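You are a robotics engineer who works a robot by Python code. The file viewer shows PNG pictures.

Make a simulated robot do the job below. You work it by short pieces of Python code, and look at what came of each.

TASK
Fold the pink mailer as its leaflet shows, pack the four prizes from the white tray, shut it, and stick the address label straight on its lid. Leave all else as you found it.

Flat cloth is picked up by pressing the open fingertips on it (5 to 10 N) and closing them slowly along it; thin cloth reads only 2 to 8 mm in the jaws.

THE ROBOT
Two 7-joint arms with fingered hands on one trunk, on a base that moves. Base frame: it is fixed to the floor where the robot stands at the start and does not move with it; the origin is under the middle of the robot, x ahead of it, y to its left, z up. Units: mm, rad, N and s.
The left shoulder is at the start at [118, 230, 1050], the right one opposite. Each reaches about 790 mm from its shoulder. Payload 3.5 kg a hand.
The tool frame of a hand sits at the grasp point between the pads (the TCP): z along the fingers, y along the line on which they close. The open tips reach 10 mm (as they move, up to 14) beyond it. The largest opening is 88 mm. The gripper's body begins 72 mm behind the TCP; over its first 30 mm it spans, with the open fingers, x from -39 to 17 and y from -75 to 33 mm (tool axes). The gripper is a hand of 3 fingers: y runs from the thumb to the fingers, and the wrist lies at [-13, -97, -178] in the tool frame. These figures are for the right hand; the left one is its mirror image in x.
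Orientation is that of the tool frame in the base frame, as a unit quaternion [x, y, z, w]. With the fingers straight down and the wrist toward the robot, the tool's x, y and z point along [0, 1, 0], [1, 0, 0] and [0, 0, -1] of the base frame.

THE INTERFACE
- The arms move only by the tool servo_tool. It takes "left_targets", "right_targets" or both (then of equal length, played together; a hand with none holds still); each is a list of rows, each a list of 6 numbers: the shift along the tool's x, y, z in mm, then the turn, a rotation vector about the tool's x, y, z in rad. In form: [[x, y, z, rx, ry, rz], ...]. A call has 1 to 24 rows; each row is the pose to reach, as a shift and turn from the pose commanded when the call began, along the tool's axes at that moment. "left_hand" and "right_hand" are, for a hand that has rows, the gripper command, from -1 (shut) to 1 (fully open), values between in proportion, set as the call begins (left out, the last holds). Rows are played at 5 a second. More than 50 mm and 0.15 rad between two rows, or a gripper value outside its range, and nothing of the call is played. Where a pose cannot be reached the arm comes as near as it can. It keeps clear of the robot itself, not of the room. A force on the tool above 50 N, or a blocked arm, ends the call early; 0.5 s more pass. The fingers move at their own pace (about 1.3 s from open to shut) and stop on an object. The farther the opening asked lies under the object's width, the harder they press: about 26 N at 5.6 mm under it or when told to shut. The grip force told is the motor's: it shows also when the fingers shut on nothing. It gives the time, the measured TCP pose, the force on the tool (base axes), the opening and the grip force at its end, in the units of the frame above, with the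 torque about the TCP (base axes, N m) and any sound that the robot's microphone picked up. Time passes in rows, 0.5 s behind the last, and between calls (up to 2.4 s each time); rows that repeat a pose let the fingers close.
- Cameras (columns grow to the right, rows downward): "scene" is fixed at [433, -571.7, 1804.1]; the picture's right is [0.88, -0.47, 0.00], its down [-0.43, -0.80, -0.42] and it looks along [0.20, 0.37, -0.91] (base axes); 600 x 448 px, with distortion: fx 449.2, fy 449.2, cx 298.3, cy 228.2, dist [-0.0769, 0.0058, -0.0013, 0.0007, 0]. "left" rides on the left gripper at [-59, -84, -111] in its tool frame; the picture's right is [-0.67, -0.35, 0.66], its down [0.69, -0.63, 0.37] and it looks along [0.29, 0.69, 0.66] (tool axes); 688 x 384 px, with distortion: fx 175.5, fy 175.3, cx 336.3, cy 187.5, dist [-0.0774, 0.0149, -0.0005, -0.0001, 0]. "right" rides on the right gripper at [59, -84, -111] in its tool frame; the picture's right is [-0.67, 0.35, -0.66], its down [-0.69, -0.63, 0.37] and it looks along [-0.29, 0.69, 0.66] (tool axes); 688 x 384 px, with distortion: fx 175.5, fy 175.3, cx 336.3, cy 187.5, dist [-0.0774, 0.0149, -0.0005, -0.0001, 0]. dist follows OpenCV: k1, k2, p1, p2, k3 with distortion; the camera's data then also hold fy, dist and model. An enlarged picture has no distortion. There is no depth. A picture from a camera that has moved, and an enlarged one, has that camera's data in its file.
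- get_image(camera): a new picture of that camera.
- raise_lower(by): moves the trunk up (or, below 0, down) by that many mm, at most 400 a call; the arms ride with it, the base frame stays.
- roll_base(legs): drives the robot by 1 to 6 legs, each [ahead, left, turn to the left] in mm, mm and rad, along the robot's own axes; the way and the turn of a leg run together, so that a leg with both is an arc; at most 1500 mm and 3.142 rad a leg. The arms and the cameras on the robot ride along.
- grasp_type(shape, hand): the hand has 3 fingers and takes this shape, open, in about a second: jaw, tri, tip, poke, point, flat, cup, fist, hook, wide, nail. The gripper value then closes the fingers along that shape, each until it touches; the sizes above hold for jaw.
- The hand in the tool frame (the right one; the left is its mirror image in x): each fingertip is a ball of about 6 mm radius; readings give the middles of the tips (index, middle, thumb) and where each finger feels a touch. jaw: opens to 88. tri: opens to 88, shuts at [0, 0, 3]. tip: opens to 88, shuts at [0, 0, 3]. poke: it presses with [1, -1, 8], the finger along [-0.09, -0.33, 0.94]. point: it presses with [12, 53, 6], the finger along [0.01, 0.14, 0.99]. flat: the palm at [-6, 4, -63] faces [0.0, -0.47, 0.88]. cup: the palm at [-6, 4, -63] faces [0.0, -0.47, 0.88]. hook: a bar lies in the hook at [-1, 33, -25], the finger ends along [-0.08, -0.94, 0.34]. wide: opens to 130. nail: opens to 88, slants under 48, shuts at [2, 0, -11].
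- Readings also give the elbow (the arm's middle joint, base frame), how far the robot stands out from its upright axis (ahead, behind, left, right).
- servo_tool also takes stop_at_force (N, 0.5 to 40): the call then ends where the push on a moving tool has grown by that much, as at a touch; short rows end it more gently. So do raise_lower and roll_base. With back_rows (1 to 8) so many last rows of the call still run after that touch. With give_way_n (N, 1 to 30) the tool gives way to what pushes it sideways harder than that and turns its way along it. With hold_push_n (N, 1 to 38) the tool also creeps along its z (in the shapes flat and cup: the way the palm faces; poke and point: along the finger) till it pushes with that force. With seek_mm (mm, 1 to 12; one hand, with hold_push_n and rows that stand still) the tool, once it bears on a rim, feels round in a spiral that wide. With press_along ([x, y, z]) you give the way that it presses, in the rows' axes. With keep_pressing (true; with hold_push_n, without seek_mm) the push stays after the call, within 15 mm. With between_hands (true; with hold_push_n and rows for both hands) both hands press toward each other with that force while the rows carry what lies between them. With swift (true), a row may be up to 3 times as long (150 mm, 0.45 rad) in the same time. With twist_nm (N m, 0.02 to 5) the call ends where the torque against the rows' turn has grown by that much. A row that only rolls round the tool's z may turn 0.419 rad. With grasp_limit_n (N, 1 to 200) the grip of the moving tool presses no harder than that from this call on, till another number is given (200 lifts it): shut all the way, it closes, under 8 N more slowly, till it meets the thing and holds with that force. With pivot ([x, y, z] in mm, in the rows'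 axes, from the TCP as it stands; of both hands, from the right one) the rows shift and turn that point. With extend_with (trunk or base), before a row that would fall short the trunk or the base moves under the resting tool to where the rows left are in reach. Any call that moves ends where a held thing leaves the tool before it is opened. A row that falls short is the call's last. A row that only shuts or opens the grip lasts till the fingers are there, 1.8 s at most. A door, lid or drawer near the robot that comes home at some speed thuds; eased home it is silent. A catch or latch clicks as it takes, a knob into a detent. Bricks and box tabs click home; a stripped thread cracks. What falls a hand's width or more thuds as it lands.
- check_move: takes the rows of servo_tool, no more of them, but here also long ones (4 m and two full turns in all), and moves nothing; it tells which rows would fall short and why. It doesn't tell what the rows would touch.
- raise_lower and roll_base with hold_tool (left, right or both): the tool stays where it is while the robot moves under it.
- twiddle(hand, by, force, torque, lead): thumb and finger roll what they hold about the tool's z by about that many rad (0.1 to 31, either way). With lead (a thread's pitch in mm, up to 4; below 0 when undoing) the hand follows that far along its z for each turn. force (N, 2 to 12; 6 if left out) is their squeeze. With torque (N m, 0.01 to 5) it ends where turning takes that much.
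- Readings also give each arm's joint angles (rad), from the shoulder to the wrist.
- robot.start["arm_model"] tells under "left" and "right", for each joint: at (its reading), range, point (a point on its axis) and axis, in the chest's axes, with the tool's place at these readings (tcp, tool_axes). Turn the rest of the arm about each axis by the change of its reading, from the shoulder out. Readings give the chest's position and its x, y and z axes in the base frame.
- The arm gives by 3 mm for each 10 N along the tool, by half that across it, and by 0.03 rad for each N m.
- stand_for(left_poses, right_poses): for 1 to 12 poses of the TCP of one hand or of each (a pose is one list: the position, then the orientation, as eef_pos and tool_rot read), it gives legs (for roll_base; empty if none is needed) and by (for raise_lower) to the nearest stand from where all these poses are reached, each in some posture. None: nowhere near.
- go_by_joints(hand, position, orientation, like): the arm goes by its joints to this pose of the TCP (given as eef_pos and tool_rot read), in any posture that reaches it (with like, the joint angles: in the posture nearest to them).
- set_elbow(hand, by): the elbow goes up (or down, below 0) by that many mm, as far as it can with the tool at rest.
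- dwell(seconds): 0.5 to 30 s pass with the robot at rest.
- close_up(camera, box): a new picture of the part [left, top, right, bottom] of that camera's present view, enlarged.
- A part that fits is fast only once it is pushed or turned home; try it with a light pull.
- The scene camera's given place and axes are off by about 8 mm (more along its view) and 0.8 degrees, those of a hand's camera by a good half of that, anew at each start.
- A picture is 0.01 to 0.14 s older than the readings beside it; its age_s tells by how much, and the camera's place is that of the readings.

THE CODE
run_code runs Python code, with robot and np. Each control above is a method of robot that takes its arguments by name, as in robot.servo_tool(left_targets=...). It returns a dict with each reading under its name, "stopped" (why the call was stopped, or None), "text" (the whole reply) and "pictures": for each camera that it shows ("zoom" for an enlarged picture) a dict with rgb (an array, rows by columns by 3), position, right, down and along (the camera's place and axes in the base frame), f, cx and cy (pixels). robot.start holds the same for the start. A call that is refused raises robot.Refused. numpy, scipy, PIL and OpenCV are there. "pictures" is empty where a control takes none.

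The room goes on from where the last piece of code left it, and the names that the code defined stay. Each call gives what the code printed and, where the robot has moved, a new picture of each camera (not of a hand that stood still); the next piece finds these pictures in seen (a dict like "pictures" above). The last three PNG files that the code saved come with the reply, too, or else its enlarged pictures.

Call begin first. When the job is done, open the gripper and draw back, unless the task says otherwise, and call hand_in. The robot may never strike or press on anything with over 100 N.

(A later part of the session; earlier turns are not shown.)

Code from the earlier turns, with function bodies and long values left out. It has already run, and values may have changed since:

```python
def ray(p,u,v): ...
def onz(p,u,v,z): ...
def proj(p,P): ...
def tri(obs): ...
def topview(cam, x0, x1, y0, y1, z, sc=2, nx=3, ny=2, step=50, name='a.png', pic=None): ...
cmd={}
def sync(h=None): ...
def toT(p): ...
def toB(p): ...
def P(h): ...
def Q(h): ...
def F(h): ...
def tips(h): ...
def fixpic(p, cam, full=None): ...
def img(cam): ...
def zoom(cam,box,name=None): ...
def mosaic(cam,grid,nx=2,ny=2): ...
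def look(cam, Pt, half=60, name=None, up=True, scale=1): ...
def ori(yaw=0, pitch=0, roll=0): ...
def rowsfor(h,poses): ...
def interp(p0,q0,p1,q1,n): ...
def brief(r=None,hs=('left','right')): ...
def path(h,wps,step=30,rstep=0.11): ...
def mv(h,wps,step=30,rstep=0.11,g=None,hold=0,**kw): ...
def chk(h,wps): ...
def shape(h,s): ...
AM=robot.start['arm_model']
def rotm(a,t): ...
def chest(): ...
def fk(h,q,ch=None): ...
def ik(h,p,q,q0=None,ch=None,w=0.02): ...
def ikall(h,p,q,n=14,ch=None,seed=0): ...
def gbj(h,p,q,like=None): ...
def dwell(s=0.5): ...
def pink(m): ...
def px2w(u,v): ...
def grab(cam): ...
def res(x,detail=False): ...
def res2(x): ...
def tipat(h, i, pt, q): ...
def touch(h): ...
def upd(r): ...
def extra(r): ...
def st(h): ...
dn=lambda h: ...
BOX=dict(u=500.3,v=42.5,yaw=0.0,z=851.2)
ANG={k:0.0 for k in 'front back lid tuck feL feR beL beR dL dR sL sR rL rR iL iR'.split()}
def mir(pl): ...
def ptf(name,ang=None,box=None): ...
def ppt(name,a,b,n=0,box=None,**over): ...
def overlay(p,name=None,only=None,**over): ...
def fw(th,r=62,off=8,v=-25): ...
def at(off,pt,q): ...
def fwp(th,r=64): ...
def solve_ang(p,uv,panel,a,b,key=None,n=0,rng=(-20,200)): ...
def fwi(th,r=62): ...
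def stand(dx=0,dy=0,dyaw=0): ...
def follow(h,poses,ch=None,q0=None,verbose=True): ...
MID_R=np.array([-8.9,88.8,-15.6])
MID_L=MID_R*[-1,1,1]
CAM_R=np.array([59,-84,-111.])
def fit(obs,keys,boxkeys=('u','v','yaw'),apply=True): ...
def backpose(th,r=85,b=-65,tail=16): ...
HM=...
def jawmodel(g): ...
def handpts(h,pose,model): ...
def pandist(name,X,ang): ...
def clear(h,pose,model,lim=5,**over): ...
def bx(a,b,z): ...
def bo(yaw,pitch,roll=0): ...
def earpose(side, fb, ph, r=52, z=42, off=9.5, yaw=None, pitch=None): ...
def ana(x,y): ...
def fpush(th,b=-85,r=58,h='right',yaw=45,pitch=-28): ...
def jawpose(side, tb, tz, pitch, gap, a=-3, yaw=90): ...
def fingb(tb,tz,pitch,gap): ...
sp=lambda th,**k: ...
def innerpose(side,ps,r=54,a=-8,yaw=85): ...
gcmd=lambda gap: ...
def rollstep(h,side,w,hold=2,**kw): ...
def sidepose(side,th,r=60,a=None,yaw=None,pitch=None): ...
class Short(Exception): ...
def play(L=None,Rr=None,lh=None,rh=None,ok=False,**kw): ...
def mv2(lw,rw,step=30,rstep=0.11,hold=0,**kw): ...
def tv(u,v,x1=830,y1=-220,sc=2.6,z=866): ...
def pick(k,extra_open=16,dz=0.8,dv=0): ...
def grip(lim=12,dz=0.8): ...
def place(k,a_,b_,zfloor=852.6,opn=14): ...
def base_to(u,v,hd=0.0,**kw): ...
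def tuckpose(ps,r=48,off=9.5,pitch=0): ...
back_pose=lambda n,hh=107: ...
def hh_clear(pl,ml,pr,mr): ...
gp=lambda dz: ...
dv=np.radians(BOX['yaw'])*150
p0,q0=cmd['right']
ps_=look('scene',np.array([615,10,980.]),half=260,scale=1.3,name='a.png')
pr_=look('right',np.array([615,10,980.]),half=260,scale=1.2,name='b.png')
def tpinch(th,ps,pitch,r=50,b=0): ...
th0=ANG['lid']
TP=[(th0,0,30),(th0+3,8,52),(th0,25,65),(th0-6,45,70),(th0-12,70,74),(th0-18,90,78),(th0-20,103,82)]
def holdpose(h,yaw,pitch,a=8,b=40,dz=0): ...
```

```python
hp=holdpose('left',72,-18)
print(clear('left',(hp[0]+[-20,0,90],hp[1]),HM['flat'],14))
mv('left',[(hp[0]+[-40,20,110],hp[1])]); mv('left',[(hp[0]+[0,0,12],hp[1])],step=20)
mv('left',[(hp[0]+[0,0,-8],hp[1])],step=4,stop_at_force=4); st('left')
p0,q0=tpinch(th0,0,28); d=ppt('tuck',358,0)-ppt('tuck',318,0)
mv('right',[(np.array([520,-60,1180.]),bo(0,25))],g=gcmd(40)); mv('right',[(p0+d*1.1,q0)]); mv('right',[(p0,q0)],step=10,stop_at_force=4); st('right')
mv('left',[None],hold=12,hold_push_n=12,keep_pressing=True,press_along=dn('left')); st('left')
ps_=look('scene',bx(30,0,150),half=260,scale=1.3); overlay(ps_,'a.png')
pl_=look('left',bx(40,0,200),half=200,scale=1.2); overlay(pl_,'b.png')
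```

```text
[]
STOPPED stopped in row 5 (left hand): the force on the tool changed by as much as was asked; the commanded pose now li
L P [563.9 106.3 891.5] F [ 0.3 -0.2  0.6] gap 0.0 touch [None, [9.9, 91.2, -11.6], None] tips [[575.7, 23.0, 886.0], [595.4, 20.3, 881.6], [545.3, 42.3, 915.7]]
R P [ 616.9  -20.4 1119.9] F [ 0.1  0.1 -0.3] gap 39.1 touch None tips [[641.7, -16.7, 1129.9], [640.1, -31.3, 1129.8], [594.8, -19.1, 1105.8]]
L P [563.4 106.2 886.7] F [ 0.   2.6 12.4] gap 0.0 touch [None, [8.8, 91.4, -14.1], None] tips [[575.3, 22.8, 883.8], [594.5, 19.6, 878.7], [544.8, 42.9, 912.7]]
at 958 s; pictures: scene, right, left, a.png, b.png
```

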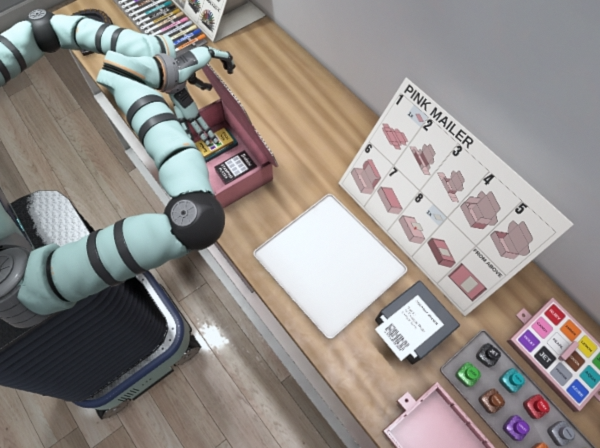

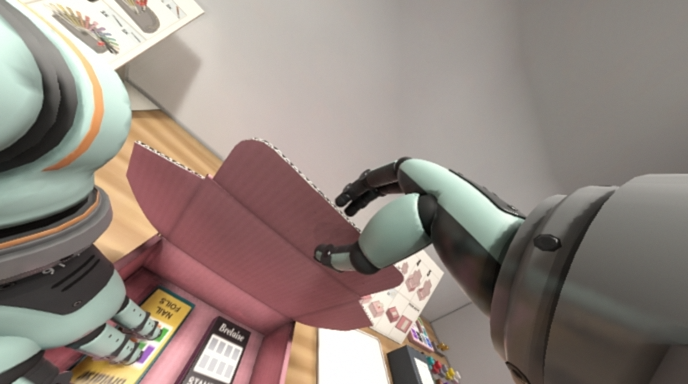

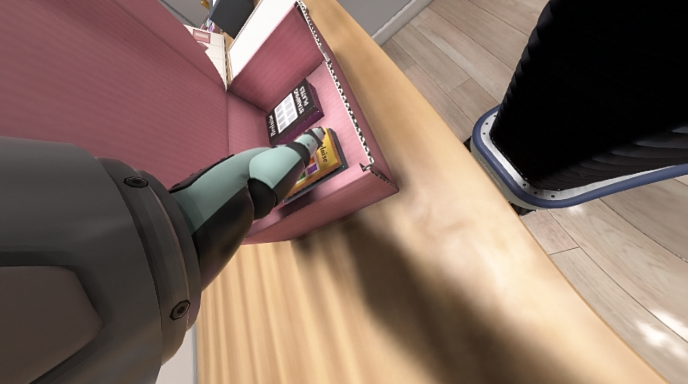

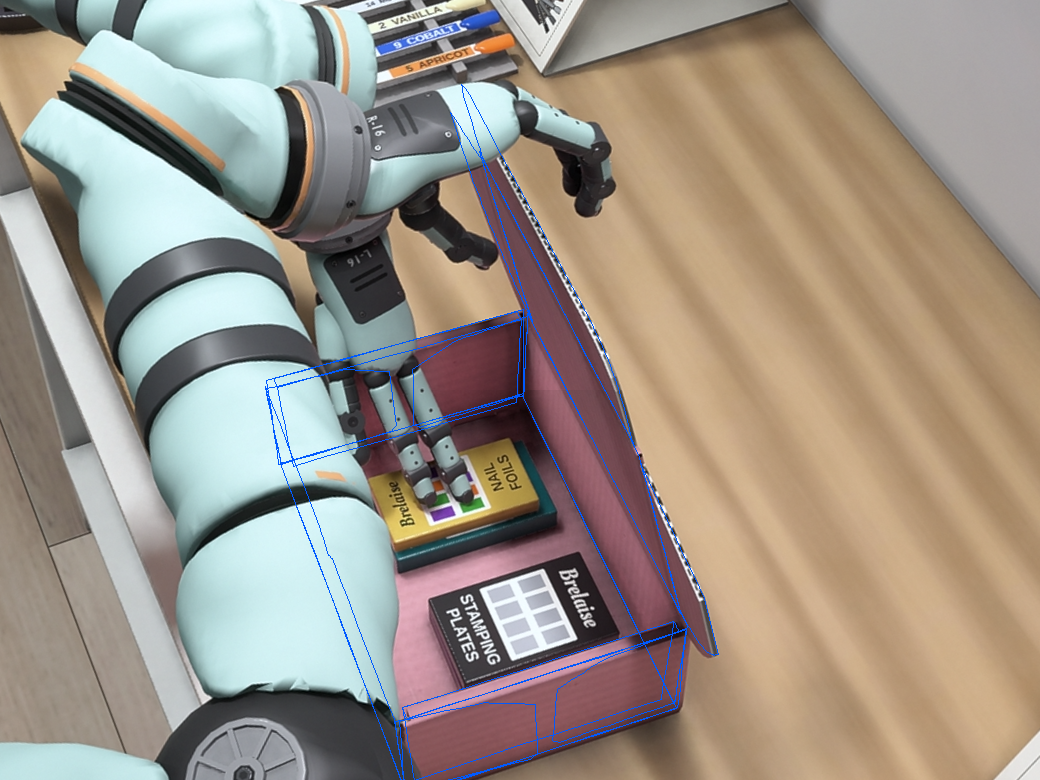

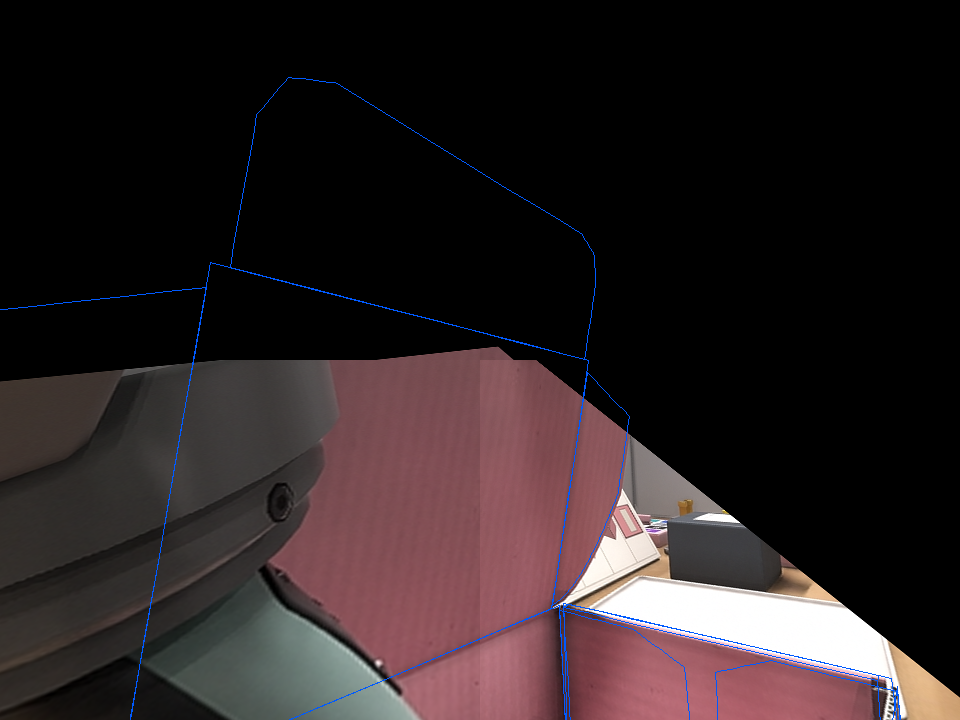

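```python
mv('right',[None],g=-1,hold=6,grasp_limit_n=200); st('right')
def tpath(A,B,n): return [tpinch(*(np.array(A)+(np.array(B)-A)*t)) for t in np.arange(1,n+1)/n]
prev=(th0,0,28)
for t in TP[1:4]:
    play(Rr=tpath(prev,t,7)+[tpinch(*t)],stop_at_force=16); prev=t; print(np.round(t)); st('right')
ANG.update(lid=prev[0],tuck=prev[1])
ps_=look('scene',bx(30,0,150),half=260,scale=1.3); overlay(ps_,'a.png',only=['lid','tuck','dR','dL','sR'])
pr_=look('right',bx(40,0,200),half=200,scale=1.2); overlay(pr_,'b.png',only=['lid','tuck','dR','dL','back'])
```

```text
R P [ 616.1  -19.  1120.4] F [0.5 2.8 1.3] gap 0.1 touch [[4.1, -0.6, 1.5], [-9.3, -1.4, 3.2], [0.5, -4.0, 3.3]] tips [[619.6, -14.8, 1118.5], [619.2, -28.6, 1118.1], [610.3, -19.0, 1114.9]]
[17.  8. 52.]
R P [ 600.4  -20.2 1114.5] F [-1.8  3.2  1.9] gap 0.1 touch [[5.3, -0.4, 0.7], [-9.4, -0.1, 1.9], [-1.2, -4.2, 3.0]] tips [[604.5, -17.7, 1114.4], [604.1, -29.8, 1114.0], [597.4, -20.4, 1107.1]]
[14. 25. 65.]
R P [ 596.   -20.4 1110.1] F [-2.7  2.2  3.9] gap 0.1 touch [[7.5, 6.6, -9.7], [-9.0, 0.4, 3.4], [-0.3, -4.3, 3.4]] tips [[600.4, -14.4, 1111.0], [600.4, -30.4, 1111.1], [593.5, -20.4, 1103.1]]
[ 8. 45. 70.]
R P [ 602.1  -20.8 1105.7] F [-2.9  2.9  6.8] gap 0.1 touch [[5.4, 0.8, 1.0], [-9.0, 0.4, 2.2], [-0.5, -3.2, 3.3]] tips [[606.4, -14.7, 1106.9], [606.5, -30.8, 1107.1], [601.3, -21.1, 1100.2]]
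at 968 s; pictures: scene, right, a.png, b.png
```

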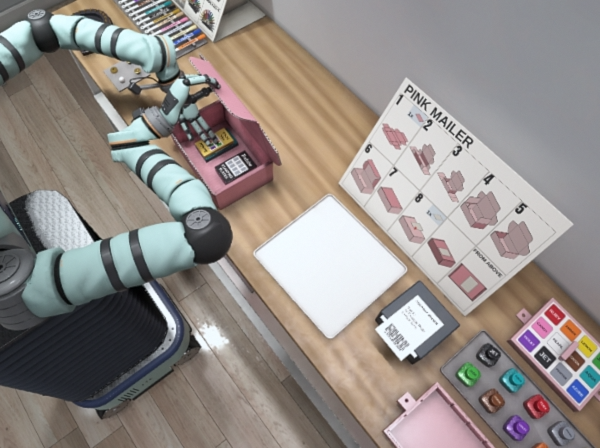

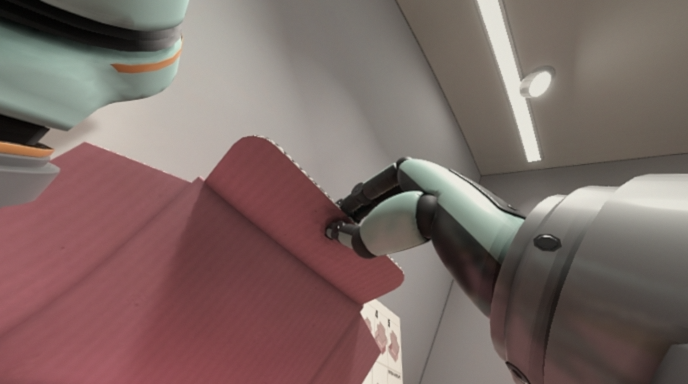

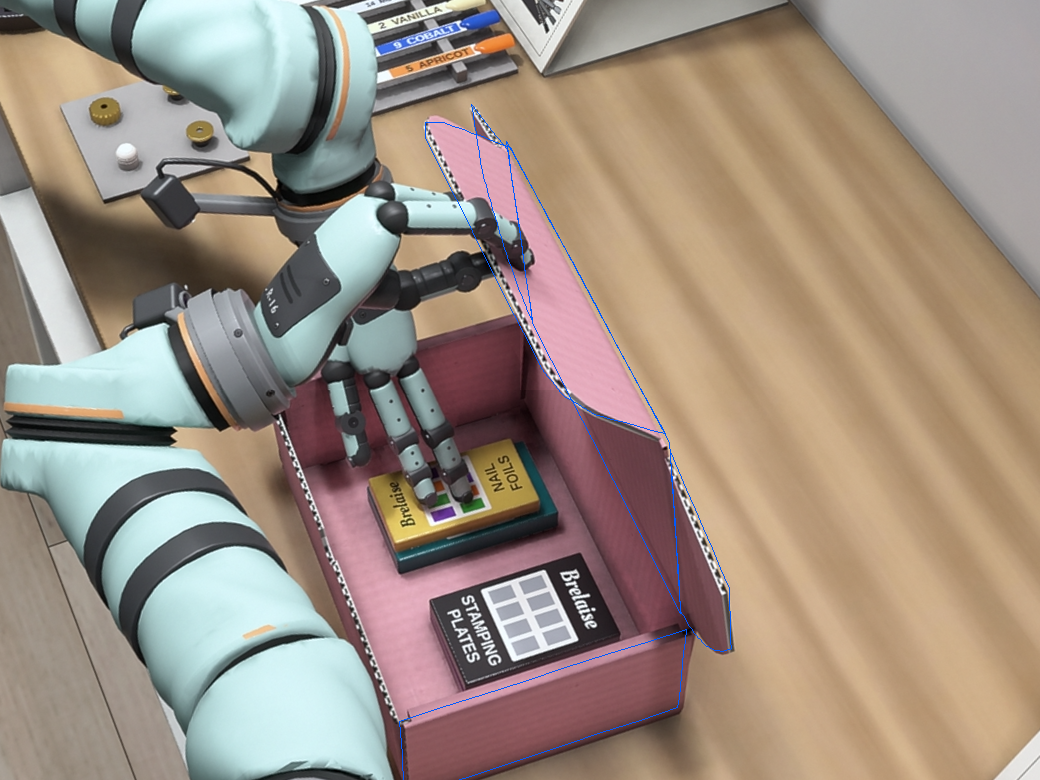

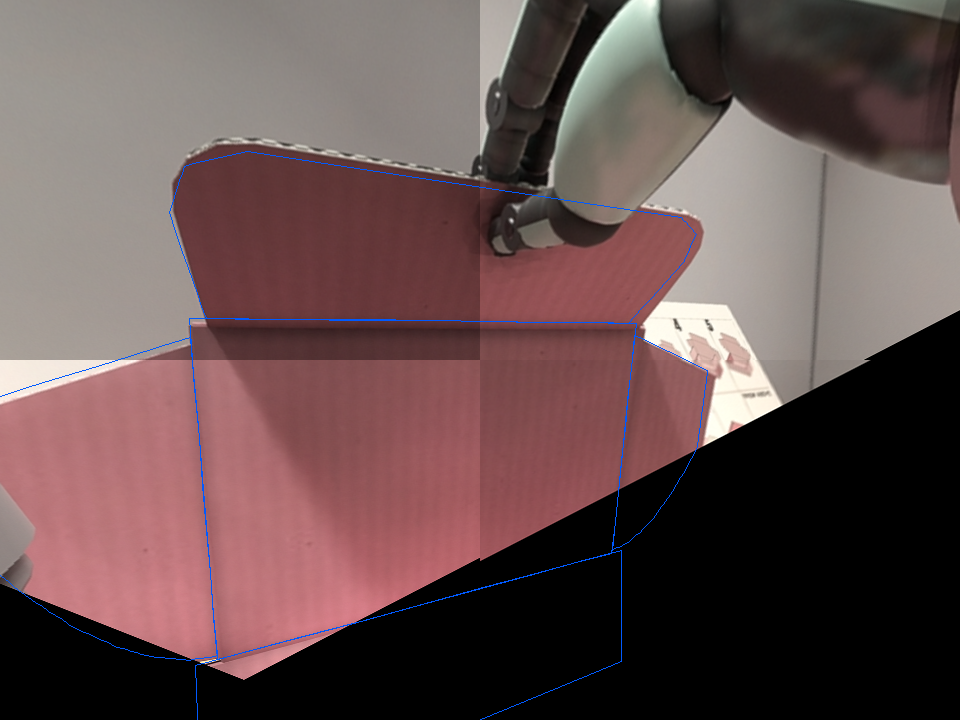

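```python
TP[4:]=[(2,70,76),(-3,90,84),(-5,102,88)]
for t in TP[4:]: print(hh_clear(cmd['left'],HM['flat'],tpinch(*t),jawmodel(3)),clear('right',tpinch(*t),jawmodel(3),10,lid=t[0],tuck=t[1]),clear('left',cmd['left'],HM['flat'],10,lid=t[0],tuck=t[1]))
for t in TP[4:]:
    play(Rr=tpath(prev,t,7)+[tpinch(*t)],stop_at_force=12); prev=t; print(np.round(t)); st('right')
ANG.update(lid=prev[0],tuck=prev[1])
ps_=look('scene',bx(30,0,150),half=260,scale=1.3); overlay(ps_,'a.png',only=['lid','tuck','dR','dL','sR'])
pr_=look('right',bx(40,0,200),half=200,scale=1.2); overlay(pr_,'b.png',only=['lid','tuck','dR','dL','back'])
```

```text
(np.float64(47.6), 'cam', 'cam') ['mid2-tuck:-0', 'idx2-tuck:-0', 'th2-tuck:-0'] ['palm-rL:8', 'palm-iL:10']
(np.float64(39.9), 'th1', 'cam') ['mid2-tuck:-0', 'idx2-tuck:-0', 'th2-tuck:-0'] ['palm-rL:8', 'palm-iL:10']
(np.float64(24.6), 'th1', 'cam') ['mid2-tuck:-0', 'idx2-tuck:-0', 'th2-tuck:-0'] ['palm-rL:8', 'palm-iL:10']
[ 2 70 76]
R P [ 609.8  -20.7 1091.4] F [-2.5  2.5  6.6] gap 0.1 touch [[5.8, -0.6, 2.3], [-9.4, 0.0, 2.9], [-0.7, -3.7, 2.1]] tips [[614.0, -14.6, 1093.0], [612.5, -30.2, 1094.3], [609.6, -21.1, 1085.9]]
[-3 90 84]
R P [ 618.4  -21.2 1079.1] F [-1.8  3.6  5.5] gap 0.1 touch [[5.8, -0.3, 3.0], [-9.4, 0.2, 2.6], [-0.1, -3.1, 2.4]] tips [[622.0, -14.7, 1080.8], [620.6, -30.8, 1082.5], [619.3, -21.8, 1072.4]]
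[ -5 102  88]
R P [ 624.8  -21.3 1069.1] F [-1. -0.  5.] gap 0.1 touch [[4.9, -2.3, 2.8], [-8.8, -1.8, 3.4], [0.1, -5.0, 2.4]] tips [[627.7, -15.9, 1069.9], [626.9, -30.2, 1069.7], [627.1, -21.7, 1061.0]]
at 974 s; pictures: scene, right, a.png, b.png
```

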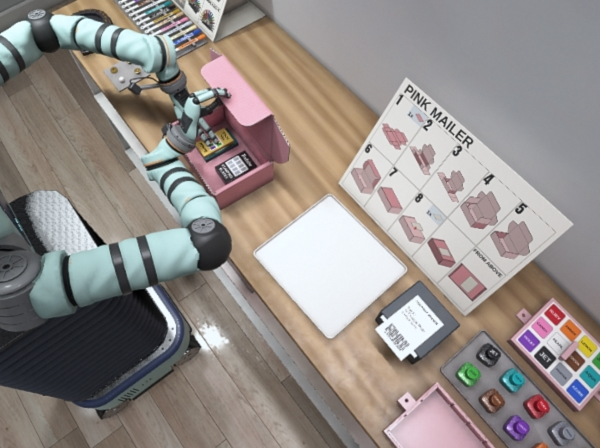

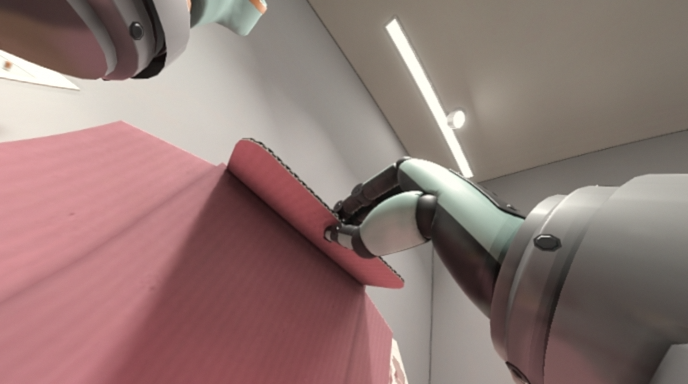

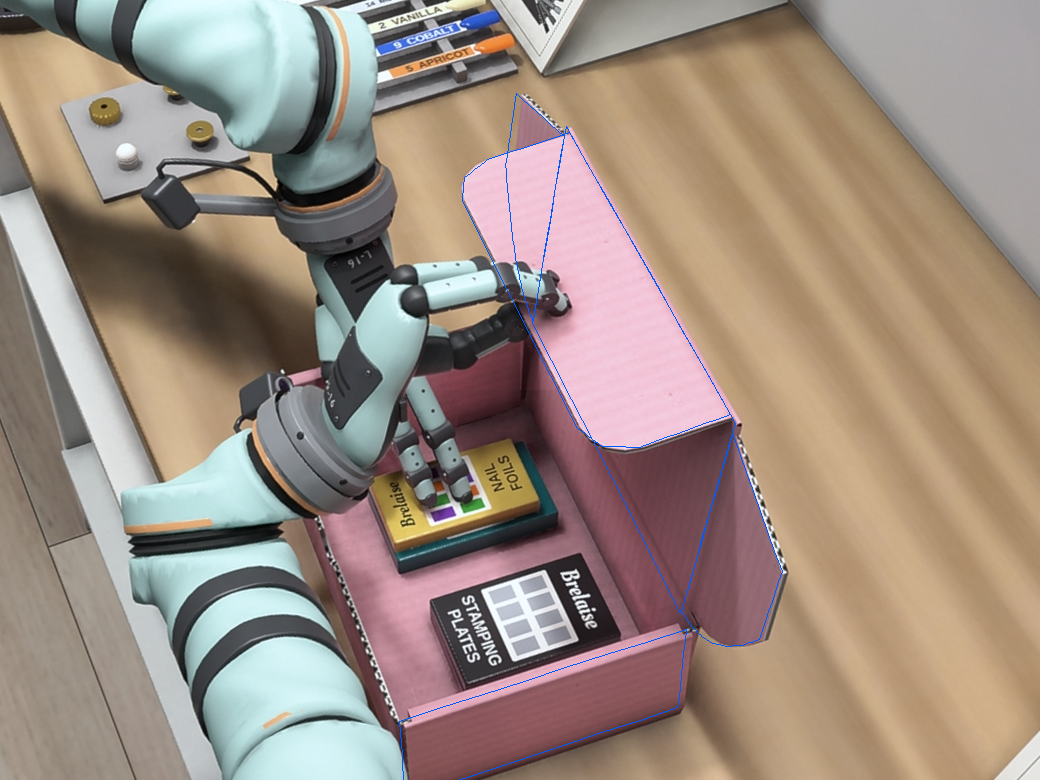

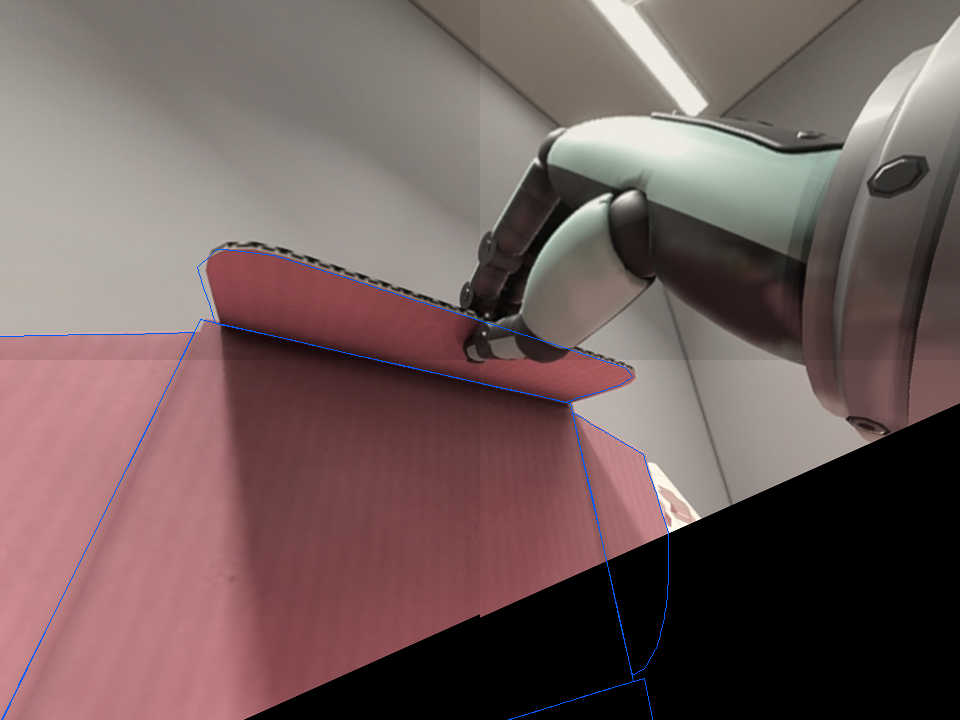

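```python
for t in [(-5,72,74),(-34,72,52),(-2,70,72)]:
    play(Rr=tpath(prev,t,10)+[tpinch(*t)],stop_at_force=12); prev=t; print(np.round(t)); st('right')
mv('right',[None],g=gcmd(30),hold=5); st('right')
p0,q0=cmd['right']; mv('right',[p0-q0.apply([0,0,50])],step=12)
mv('right',[(np.array([470,-190,1110.]),ori(35,20))])
ANG.update(lid=0,tuck=68)
ps_=look('scene',bx(30,0,150),half=260,scale=1.3); overlay(ps_,'a.png',only=['lid','tuck','dR','dL','sR'])
pr_=look('right',bx(40,0,130),half=230,scale=1.2); overlay(pr_,'b.png',only=['lid','tuck','dR','dL','back','sR'])
```

```text
[-5 72 74]
R P [ 629.1  -21.7 1093.1] F [-1.3  1.2  0.7] gap 0.1 touch [[4.3, -1.1, 2.2], [-10.0, -2.2, 1.6], [-0.1, -5.1, 2.0]] tips [[632.6, -18.2, 1093.3], [631.7, -31.8, 1093.1], [629.4, -22.0, 1084.7]]
[-34  72  52]
R P [ 712.8  -27.4 1085.1] F [-1.4  0.3  2.4] gap 0.1 touch [[4.1, -0.7, 2.1], [-9.9, -1.2, 2.1], [0.4, -4.1, 2.3]] tips [[716.0, -24.0, 1085.6], [715.3, -38.0, 1085.3], [709.8, -27.5, 1077.3]]
[-2 70 72]
R P [ 621.2  -22.2 1092.5] F [0.7 1.8 0.8] gap 0.1 touch [[5.3, -0.6, 2.6], [-9.4, -0.5, 1.4], [0.3, -5.0, 1.3]] tips [[625.0, -17.4, 1093.5], [623.5, -32.8, 1093.9], [621.1, -22.5, 1084.1]]
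R P [ 622.9  -23.2 1092.3] F [ 0.3 -0.7 -0.2] gap 28.8 touch None tips [[632.5, -18.6, 1111.4], [632.5, -34.0, 1111.1], [619.4, -23.6, 1070.5]]
  >> right hand out of reach, approached as far as the arm can: row 5 (row 5: joint 4 at its end (1 is at the shoulder); short by 6.0 mm and 0.035 rad)
left P [563.8 105.  887.6] F [ 0.4  0.  12.6] gap 0.0 gf 0.0 err [ 0.4 -1.2  0.9] j [ 1.43  0.76 -1.14  1.53  1.95 -1.45  0.12]
right P [ 529.7  -91.4 1108.6] F [0.2 0.3 0.3] gap 28.8 gf 0.1 err [0. 0. 0.] j [ 0.78  0.5  -0.25  2.52  0.64 -1.81  1.08]
Traceback (most recent call last):
  File "code124", line 5, in <module>
    mv('right',[(np.array([470,-190,1110.]),ori(35,20))])
    ~~^^^^^^^^^^^^^^^^^^^^^^^^^^^^^^^^^^^^^^^^^^^^^^^^^^^
  File "code8", line 103, in mv
    return play(L=X,lh=g,**kw) if h=='left' else play(Rr=X,rh=g,**kw)
                                                 ~~~~^^^^^^^^^^^^^^^^
  File "code92", line 21, in play
    if short and not ok: brief(); raise Short()
                                  ^^^^^^^^^^^^^
Short
at 991 s; pictures: scene, right
```

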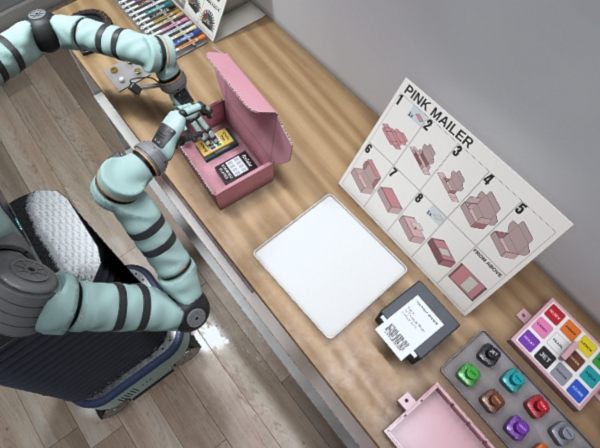

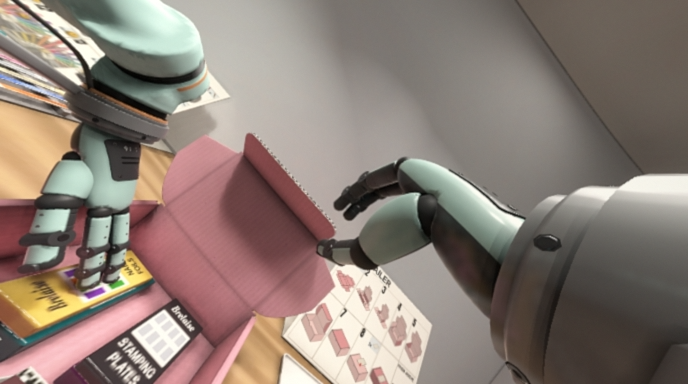

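```python
mv('right',[(np.array([530,-150,1100.]),ori(25,15)),(np.array([530,-260,1090.]),ori(60,0))])
ANG.update(lid=0,tuck=68)
ps_=look('scene',bx(30,0,150),half=260,scale=1.3); overlay(ps_,'a.png',only=['lid','tuck','dR','dL','sR'])
pr_=look('right',bx(40,0,130),half=230,scale=1.2); overlay(pr_,'b.png',only=['lid','tuck','dR','dL','back','sR']); brief()
```

```text
left P [562.8 104.6 888.8] F [ 0.8  0.5 11.1] gap 0.0 gf 0.0 err [-0.6 -1.6  2.1] j [ 1.43  0.76 -1.14  1.53  1.95 -1.45  0.13]
right P [ 530.  -259.5 1090.3] F [0.1 0.3 0.1] gap 28.8 gf 0.1 err [0. 0. 0.] j [ 1.    0.99  0.08  1.72  2.46 -2.4   0.58]
at 994 s; pictures: scene, right, a.png, b.png
```

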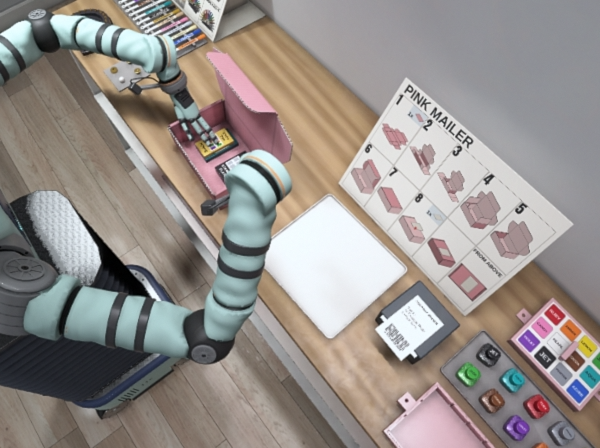

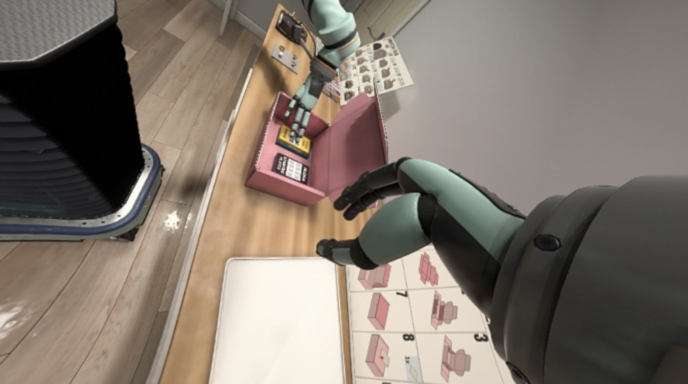

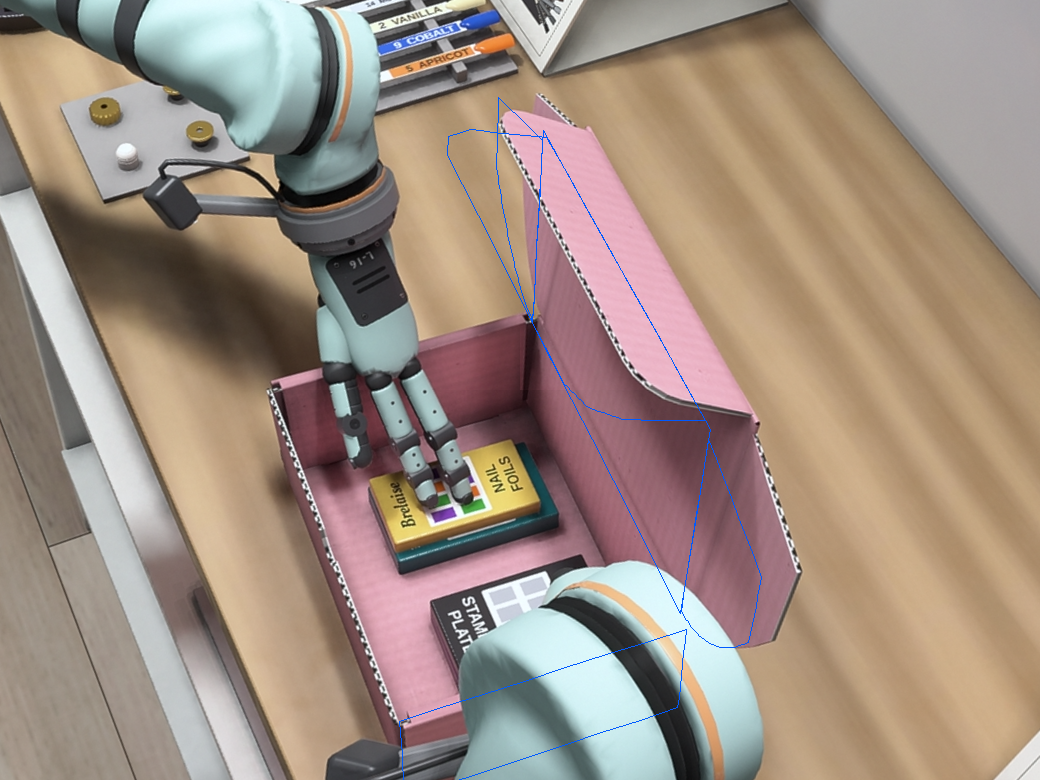

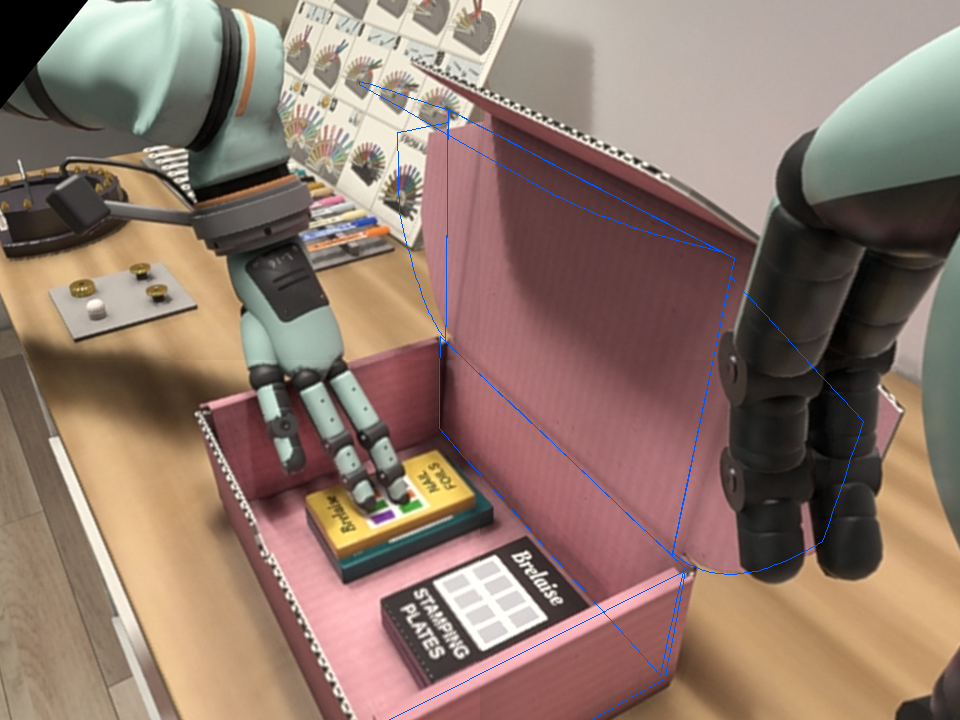

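```python
fit([(ps_,(753,420),'lid',292,-105.2),(ps_,(587,129),'lid',292,105.2),(ps_,(797,572),'dR',262,-169),(ps_,(538,96),'dL',262,169),(ps_,(500,130),'tuck',358.5,78),(ps_,(632,372),'tuck',358.5,-78),
 (ps_,(270,388),'base',-77,116,75),(ps_,(404,726),'base',-75,-118.5,76),(ps_,(537,320),'lid',147.5,105.2),
 (pr_,(448,340),'lid',147.5,105.2),(pr_,(683,556),'lid',147.5,-105.2),(pr_,(901,411),'dR',262,-169),(pr_,(428,135),'dL',262,169),(pr_,(198,412),'base',-77,116,75),(pr_,(668,684),'base',77.5,-118.5,-3)],['lid','tuck','back','dR','dL'])
overlay(ps_,'a.png',only=['lid','tuck','dR','dL','sR','back'])
def dustpose(side,ph,th,hh=50,r=44,off=9.5,yaw=None,pitch=None):
    nm='dL' if side>0 else 'dR'
    pt=ppt(nm,147.5+hh,side*(105.2+r),-off,**{nm:ph,'lid':th})
    yw=np.interp(ph,[0,60,130],[105,95,80]); pc=np.interp(ph,[0,60,130],[5,5,5])
    w=np.interp(ph,[55,95],[0,1]); tip=np.array([9.7,81,-19.4])*(1-w)+MID_R*w
    return at(tip*[-side,1,1],pt,bo(-side*(yaw or yw),pitch if pitch is not None else pc))
th=ANG['lid']
for ph in (-20,0,30,60,90,110,125):
    ps=dustpose(-1,ph,th); x,e=ik('right',*ps)
    print(ph,ps[0].round(),round(e,3),x.round(2),clear('right',ps,HM['flat'],6,dR=max(ph,0)),hh_clear(cmd['left'],HM['flat'],ps,HM['flat']),'cam',(ps[0]+ps[1].apply(CAM_R)).round(),'wrist',(ps[0]+ps[1].apply([-13,-97,-178])).round())
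```

```text
{'u': 582.1, 'v': -21.0, 'yaw': -3.4, 'lid': -6.7, 'tuck': 68.0, 'back': 86.5, 'dR': 3.0, 'dL': -2.6} res [3.  1.6 0.1 1.5 2.7 5.8 3.6 1.4 2.7 2.2 1.2 0.6 1.9 3.8 4.2]
-20 [ 710. -246.  944.] 0.393 [ 1.54  0.6  -0.18  0.19  1.96 -2.17 -1.1 ] [] (np.float64(215.4), 'mid', 'mid') cam [ 672. -349. 1047.] wrist [ 746. -353. 1113.]
0 [ 696. -251.  946.] 0.302 [ 1.54  0.61 -0.21  0.19  2.04 -2.23 -1.06] ['idx-dR:0'] (np.float64(214.2), 'mid', 'mid') cam [ 657. -354. 1050.] wrist [ 731. -358. 1115.]
30 [ 666. -250.  950.] 0.038 [ 1.52  0.63 -0.16  0.22  2.08 -2.32 -0.91] ['idx-dR:0'] (np.float64(207.1), 'mid', 'mid') cam [ 619. -350. 1054.] wrist [ 692. -360. 1119.]
60 [ 639. -239.  954.] 0.001 [ 1.21  0.57  0.16  0.86  2.19 -2.63 -0.31] ['mid-dR:1', 'idx-dR:0'] (np.float64(193.9), 'mid', 'mid') cam [ 583. -334. 1058.] wrist [ 655. -351. 1123.]
90 [ 606. -223.  959.] 0.0 [ 1.03  0.56  0.17  1.23  2.27 -2.6  -0.04] ['mid-dR:-1'] (np.float64(179.5), 'mid', 'mid') cam [ 540. -311. 1062.] wrist [ 610. -336. 1127.]
110 [ 598. -207.  959.] 0.0 [ 0.98  0.54  0.15  1.36  2.2  -2.5   0.02] ['mid-dR:0'] (np.float64(167.4), 'mid', 'mid') cam [ 525. -290. 1062.] wrist [ 593. -320. 1128.]
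125 [ 597. -195.  958.] 0.0 [ 0.96  0.53  0.13  1.42  2.13 -2.43  0.04] ['mid-dR:0'] (np.float64(158.8), 'mid', 'mid') cam [ 519. -273. 1062.] wrist [ 586. -307. 1127.]
at 994 s; pictures: a.png
```

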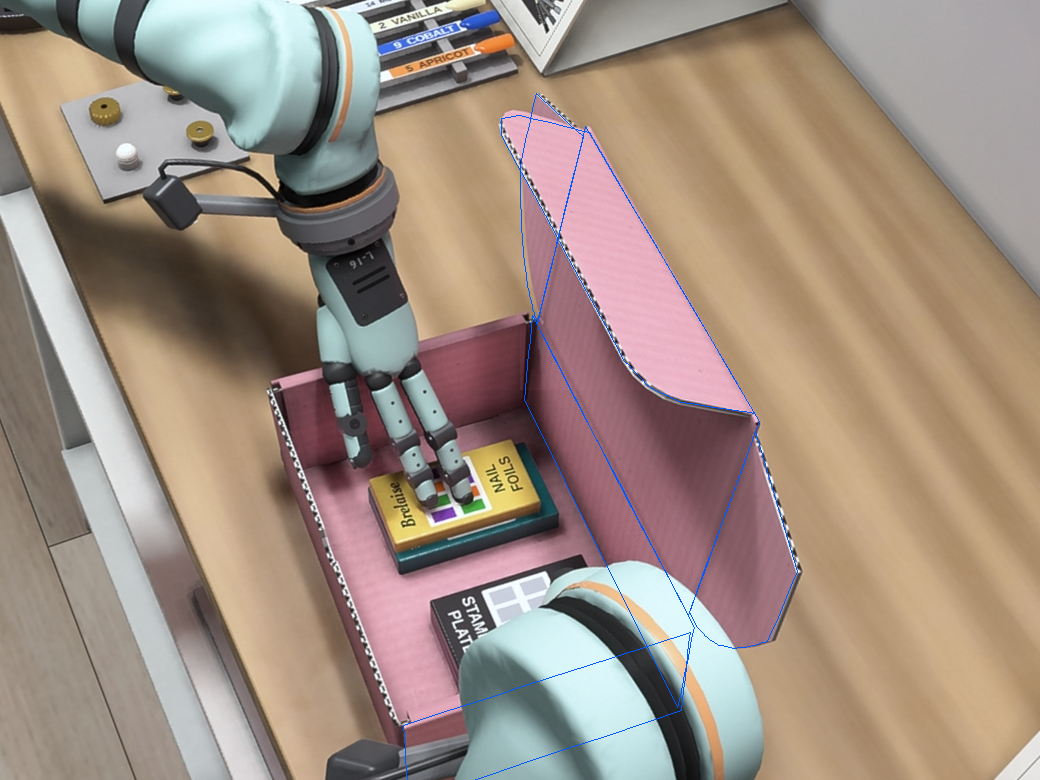

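```python
def dustpose(side,ph,th,hh=50,r=44,off=9.5,yaw=None,pitch=None):
    nm='dL' if side>0 else 'dR'
    pt=ppt(nm,147.5+hh,side*(105.2+r),-off,**{nm:ph,'lid':th})
    yw=np.interp(ph,[0,60,130],[80,72,62]); pc=np.interp(ph,[0,60,130],[8,8,8])
    w=np.interp(ph,[55,95],[0,1]); tip=np.array([9.7,81,-19.4])*(1-w)+MID_R*w
    return at(tip*[-side,1,1],pt,bo(-side*(yaw or yw),pitch if pitch is not None else pc))
x=None
for ph in (-30,0,15,30,45,60,90,110,125):
    ps=dustpose(-1,ph,th); x,e=ik('right',*ps,q0=x)
    print(ph,ps[0].round(),round(e,3),x.round(2),clear('right',ps,HM['flat'],8,dR=max(ph,0)),'cam',(ps[0]+ps[1].apply(CAM_R)).round(),'wrist',(ps[0]+ps[1].apply([-13,-97,-178])).round())
ps=dustpose(-1,-30,th)
chk('right',[(ps[0]+[0,-45,30],ps[1]),ps]+[dustpose(-1,ph,th) for ph in (0,30,60,90,125)]);
```

```text
-30 [ 683. -244.  939.] 0.001 [ 1.26  0.64 -0.02  0.66  1.96 -2.07 -0.62] ['th2-dR:-2'] cam [ 603. -326. 1037.] wrist [ 668. -364. 1101.]
0 [ 662. -253.  942.] 0.0 [ 1.15  0.68 -0.02  0.86  2.06 -2.12 -0.49] ['idx-dR:-4'] cam [ 582. -336. 1040.] wrist [ 647. -374. 1105.]
15 [ 648. -253.  944.] 0.0 [ 1.07  0.71 -0.01  1.02  2.08 -2.1  -0.4 ] ['idx-dR:-0'] cam [ 565. -333. 1043.] wrist [ 628. -373. 1107.]
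30 [ 634. -250.  946.] 0.0 [ 1.    0.73 -0.01  1.16  2.09 -2.08 -0.31] ['idx-dR:0'] cam [ 548. -327. 1045.] wrist [ 610. -369. 1109.]
45 [ 621. -244.  948.] 0.0 [ 0.94  0.74 -0.    1.28  2.08 -2.04 -0.24] ['idx-dR:0'] cam [ 533. -317. 1046.] wrist [ 593. -362. 1111.]
60 [ 607. -235.  950.] 0.0 [ 0.88  0.75  0.    1.4   2.07 -2.01 -0.16] ['mid-dR:8', 'idx-dR:-1'] cam [ 517. -306. 1048.] wrist [ 576. -352. 1113.]
90 [ 577. -212.  954.] 0.0 [ 0.79  0.76  0.    1.64  2.01 -1.94  0.01] ['mid-dR:0', 'idx-dR:2'] cam [ 481. -275. 1052.] wrist [ 537. -326. 1117.]
110 [ 572. -194.  954.] 0.0 [ 0.77  0.74 -0.01  1.72  1.94 -1.91  0.1 ] ['mid-dR:0'] cam [ 473. -252. 1053.] wrist [ 525. -306. 1117.]
125 [ 573. -181.  954.] 0.0 [ 0.78  0.72 -0.03  1.75  1.88 -1.88  0.15] ['mid-dR:0'] cam [ 472. -235. 1052.] wrist [ 522. -291. 1117.]
every row is in reach
right fingertips at the last pose, as now bent (base frame): [[597.0, -61.0, 952.0], [611.0, -67.0, 951.0], [587.0, -103.0, 946.0]]
at 994 s; pictures: scene
```

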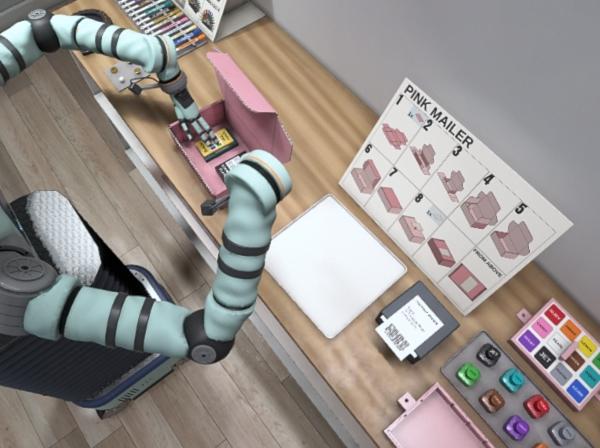

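```python
shape('right','flat')
th0=ANG['lid']
thf=lambda ph: th0+np.interp(ph,[0,15,35,60,80,90,125],[0,9,17,13,5,1,-5])
dp=lambda side,ph: dustpose(side,ph,thf(ph),hh=48,r=45)
s0=(dp(-1,0)[0]+[9,-5,0],dp(-1,0)[1]); s1=(s0[0]+[-4,-40,10],s0[1])
print(clear('right',s0,HM['flat'],8),clear('right',s1,HM['flat'],15))
mv('right',[(s1[0]+[-40,-10,70],s1[1])]); mv('right',[s1],step=20); mv('right',[s0],step=8,stop_at_force=3); st('right')
for ph in (15,35,55):
    play(Rr=[dp(-1,x) for x in np.linspace(ph-17,ph,5)]+[dp(-1,ph)],stop_at_force=9); print(ph); st('right')
ANG.update(lid=thf(55),dR=55)
ps_=look('scene',bx(30,0,150),half=260,scale=1.3); overlay(ps_,'a.png',only=['lid','tuck','dR','dL','sR'])
pr_=look('right',bx(50,-70,120),half=170,scale=1.2); overlay(pr_,'b.png',only=['lid','tuck','dR','dL','back','sR'])
```

```text
[] []
R P [ 672.4 -257.9  940.8] F [-0.8 -0.2  0.1] gap 0.0 touch None tips [[681.0, -180.0, 970.9], [701.7, -177.3, 966.3], [649.3, -209.8, 986.0]]
15
R P [ 636.3 -254.6  942.5] F [ 1.6 -0.2 -0.7] gap 80.5 touch [[15.5, 69.3, -34.9], None, None] tips [[647.2, -177.0, 975.8], [668.0, -175.2, 968.7], [614.6, -206.1, 988.0]]
35
R P [ 614.9 -247.6  940.8] F [ 2.3 -2.1 -1.2] gap 0.0 touch [[12.8, 83.6, -19.9], None, None] tips [[630.1, -171.8, 972.7], [650.1, -169.1, 967.7], [595.5, -198.4, 986.5]]
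55
R P [ 602.2 -239.4  941.1] F [ 1.9 -3.9 -1.1] gap 80.8 touch [[14.0, 86.5, -20.0], None, None] tips [[620.7, -164.2, 973.7], [641.1, -163.9, 967.1], [585.3, -189.1, 986.7]]
at 1006 s; pictures: scene, right, a.png, b.png
```

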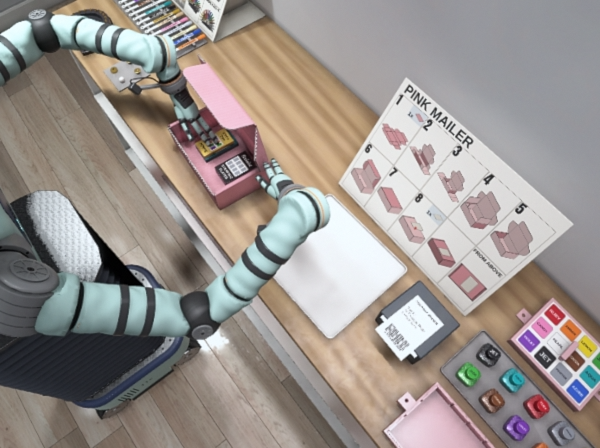

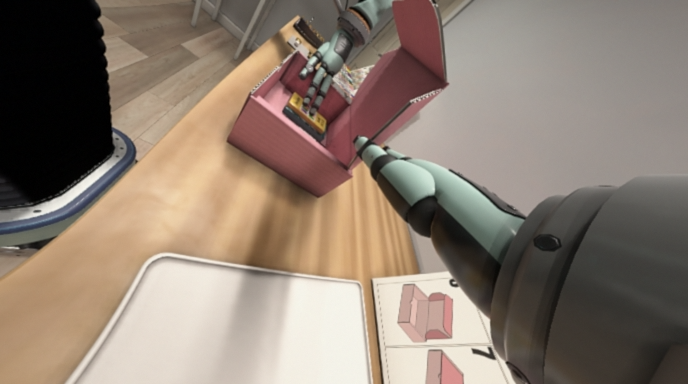

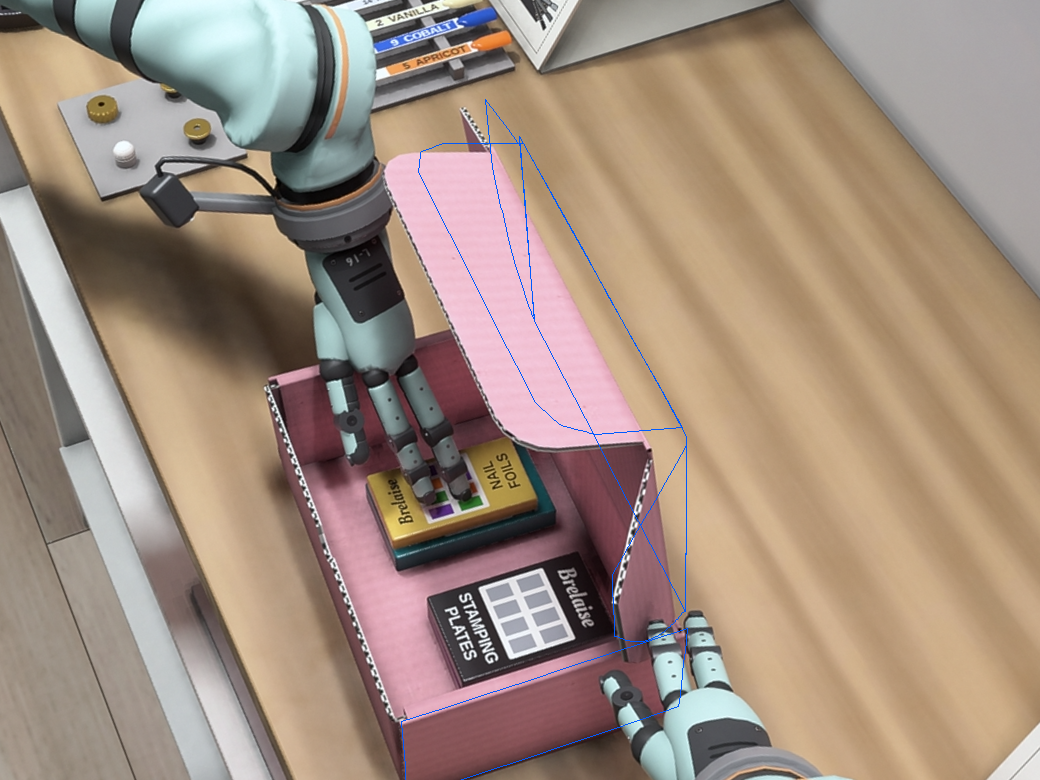

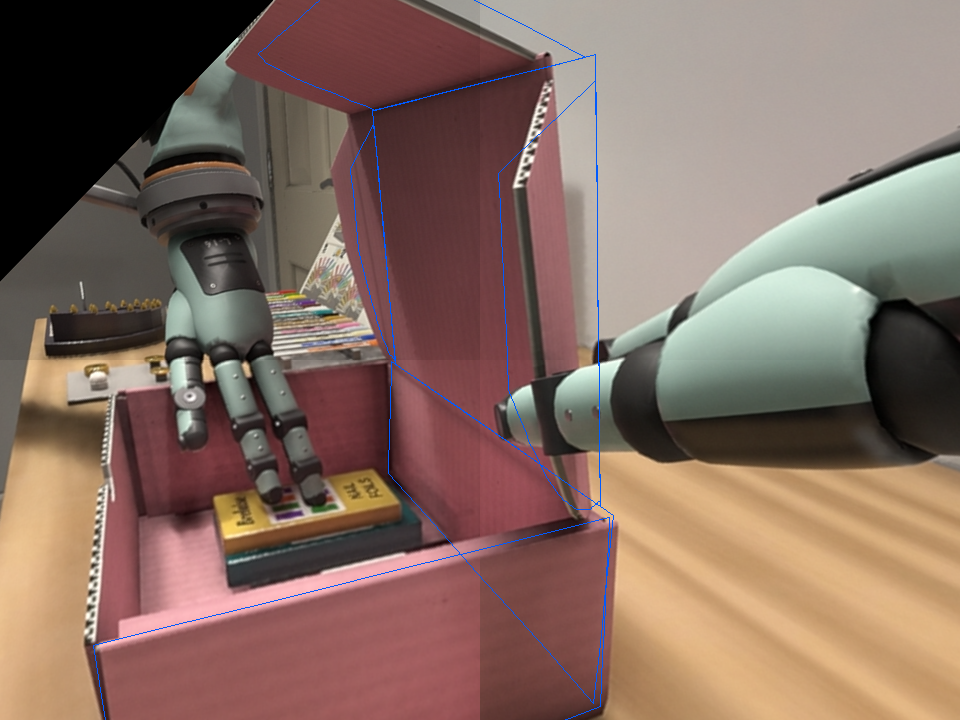

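```python
for ph in (72,90):
    play(Rr=[dp(-1,x) for x in np.linspace(ph-15,ph,5)]+[dp(-1,ph)],stop_at_force=7); print(ph); st('right')
st('left')
ANG.update(lid=thf(90),dR=90)
ps_=look('scene',bx(30,0,150),half=260,scale=1.3); overlay(ps_,'a.png',only=['lid','tuck','dR','dL','sR'])
pl_=look('left',bx(50,-70,120),half=170,scale=1.2); overlay(pl_,'b.png',only=['lid','tuck','dR','dL','back','sR'])
```

```text
72
R P [ 587.2 -225.7  944.2] F [ 1.2 -2.5 -1.5] gap 80.8 touch [[14.2, 86.6, -19.8], None, None] tips [[608.9, -151.2, 976.5], [629.3, -151.7, 969.8], [572.7, -174.7, 989.9]]
90
R P [ 577.1 -210.9  952. ] F [-1.  -2.3  0.2] gap 80.8 touch [[13.9, 88.0, -21.6], None, None] tips [[601.2, -136.5, 985.6], [621.9, -138.6, 977.6], [564.5, -159.4, 997.6]]
L P [562.7 102.9 888.4] F [-0.1  1.5 12.6] gap 0.0 touch [None, [8.9, 90.6, -13.0], None] tips [[574.2, 19.4, 885.7], [593.4, 18.6, 879.7], [543.7, 39.7, 914.5]]
at 1010 s; pictures: scene, right, a.png, b.png
```

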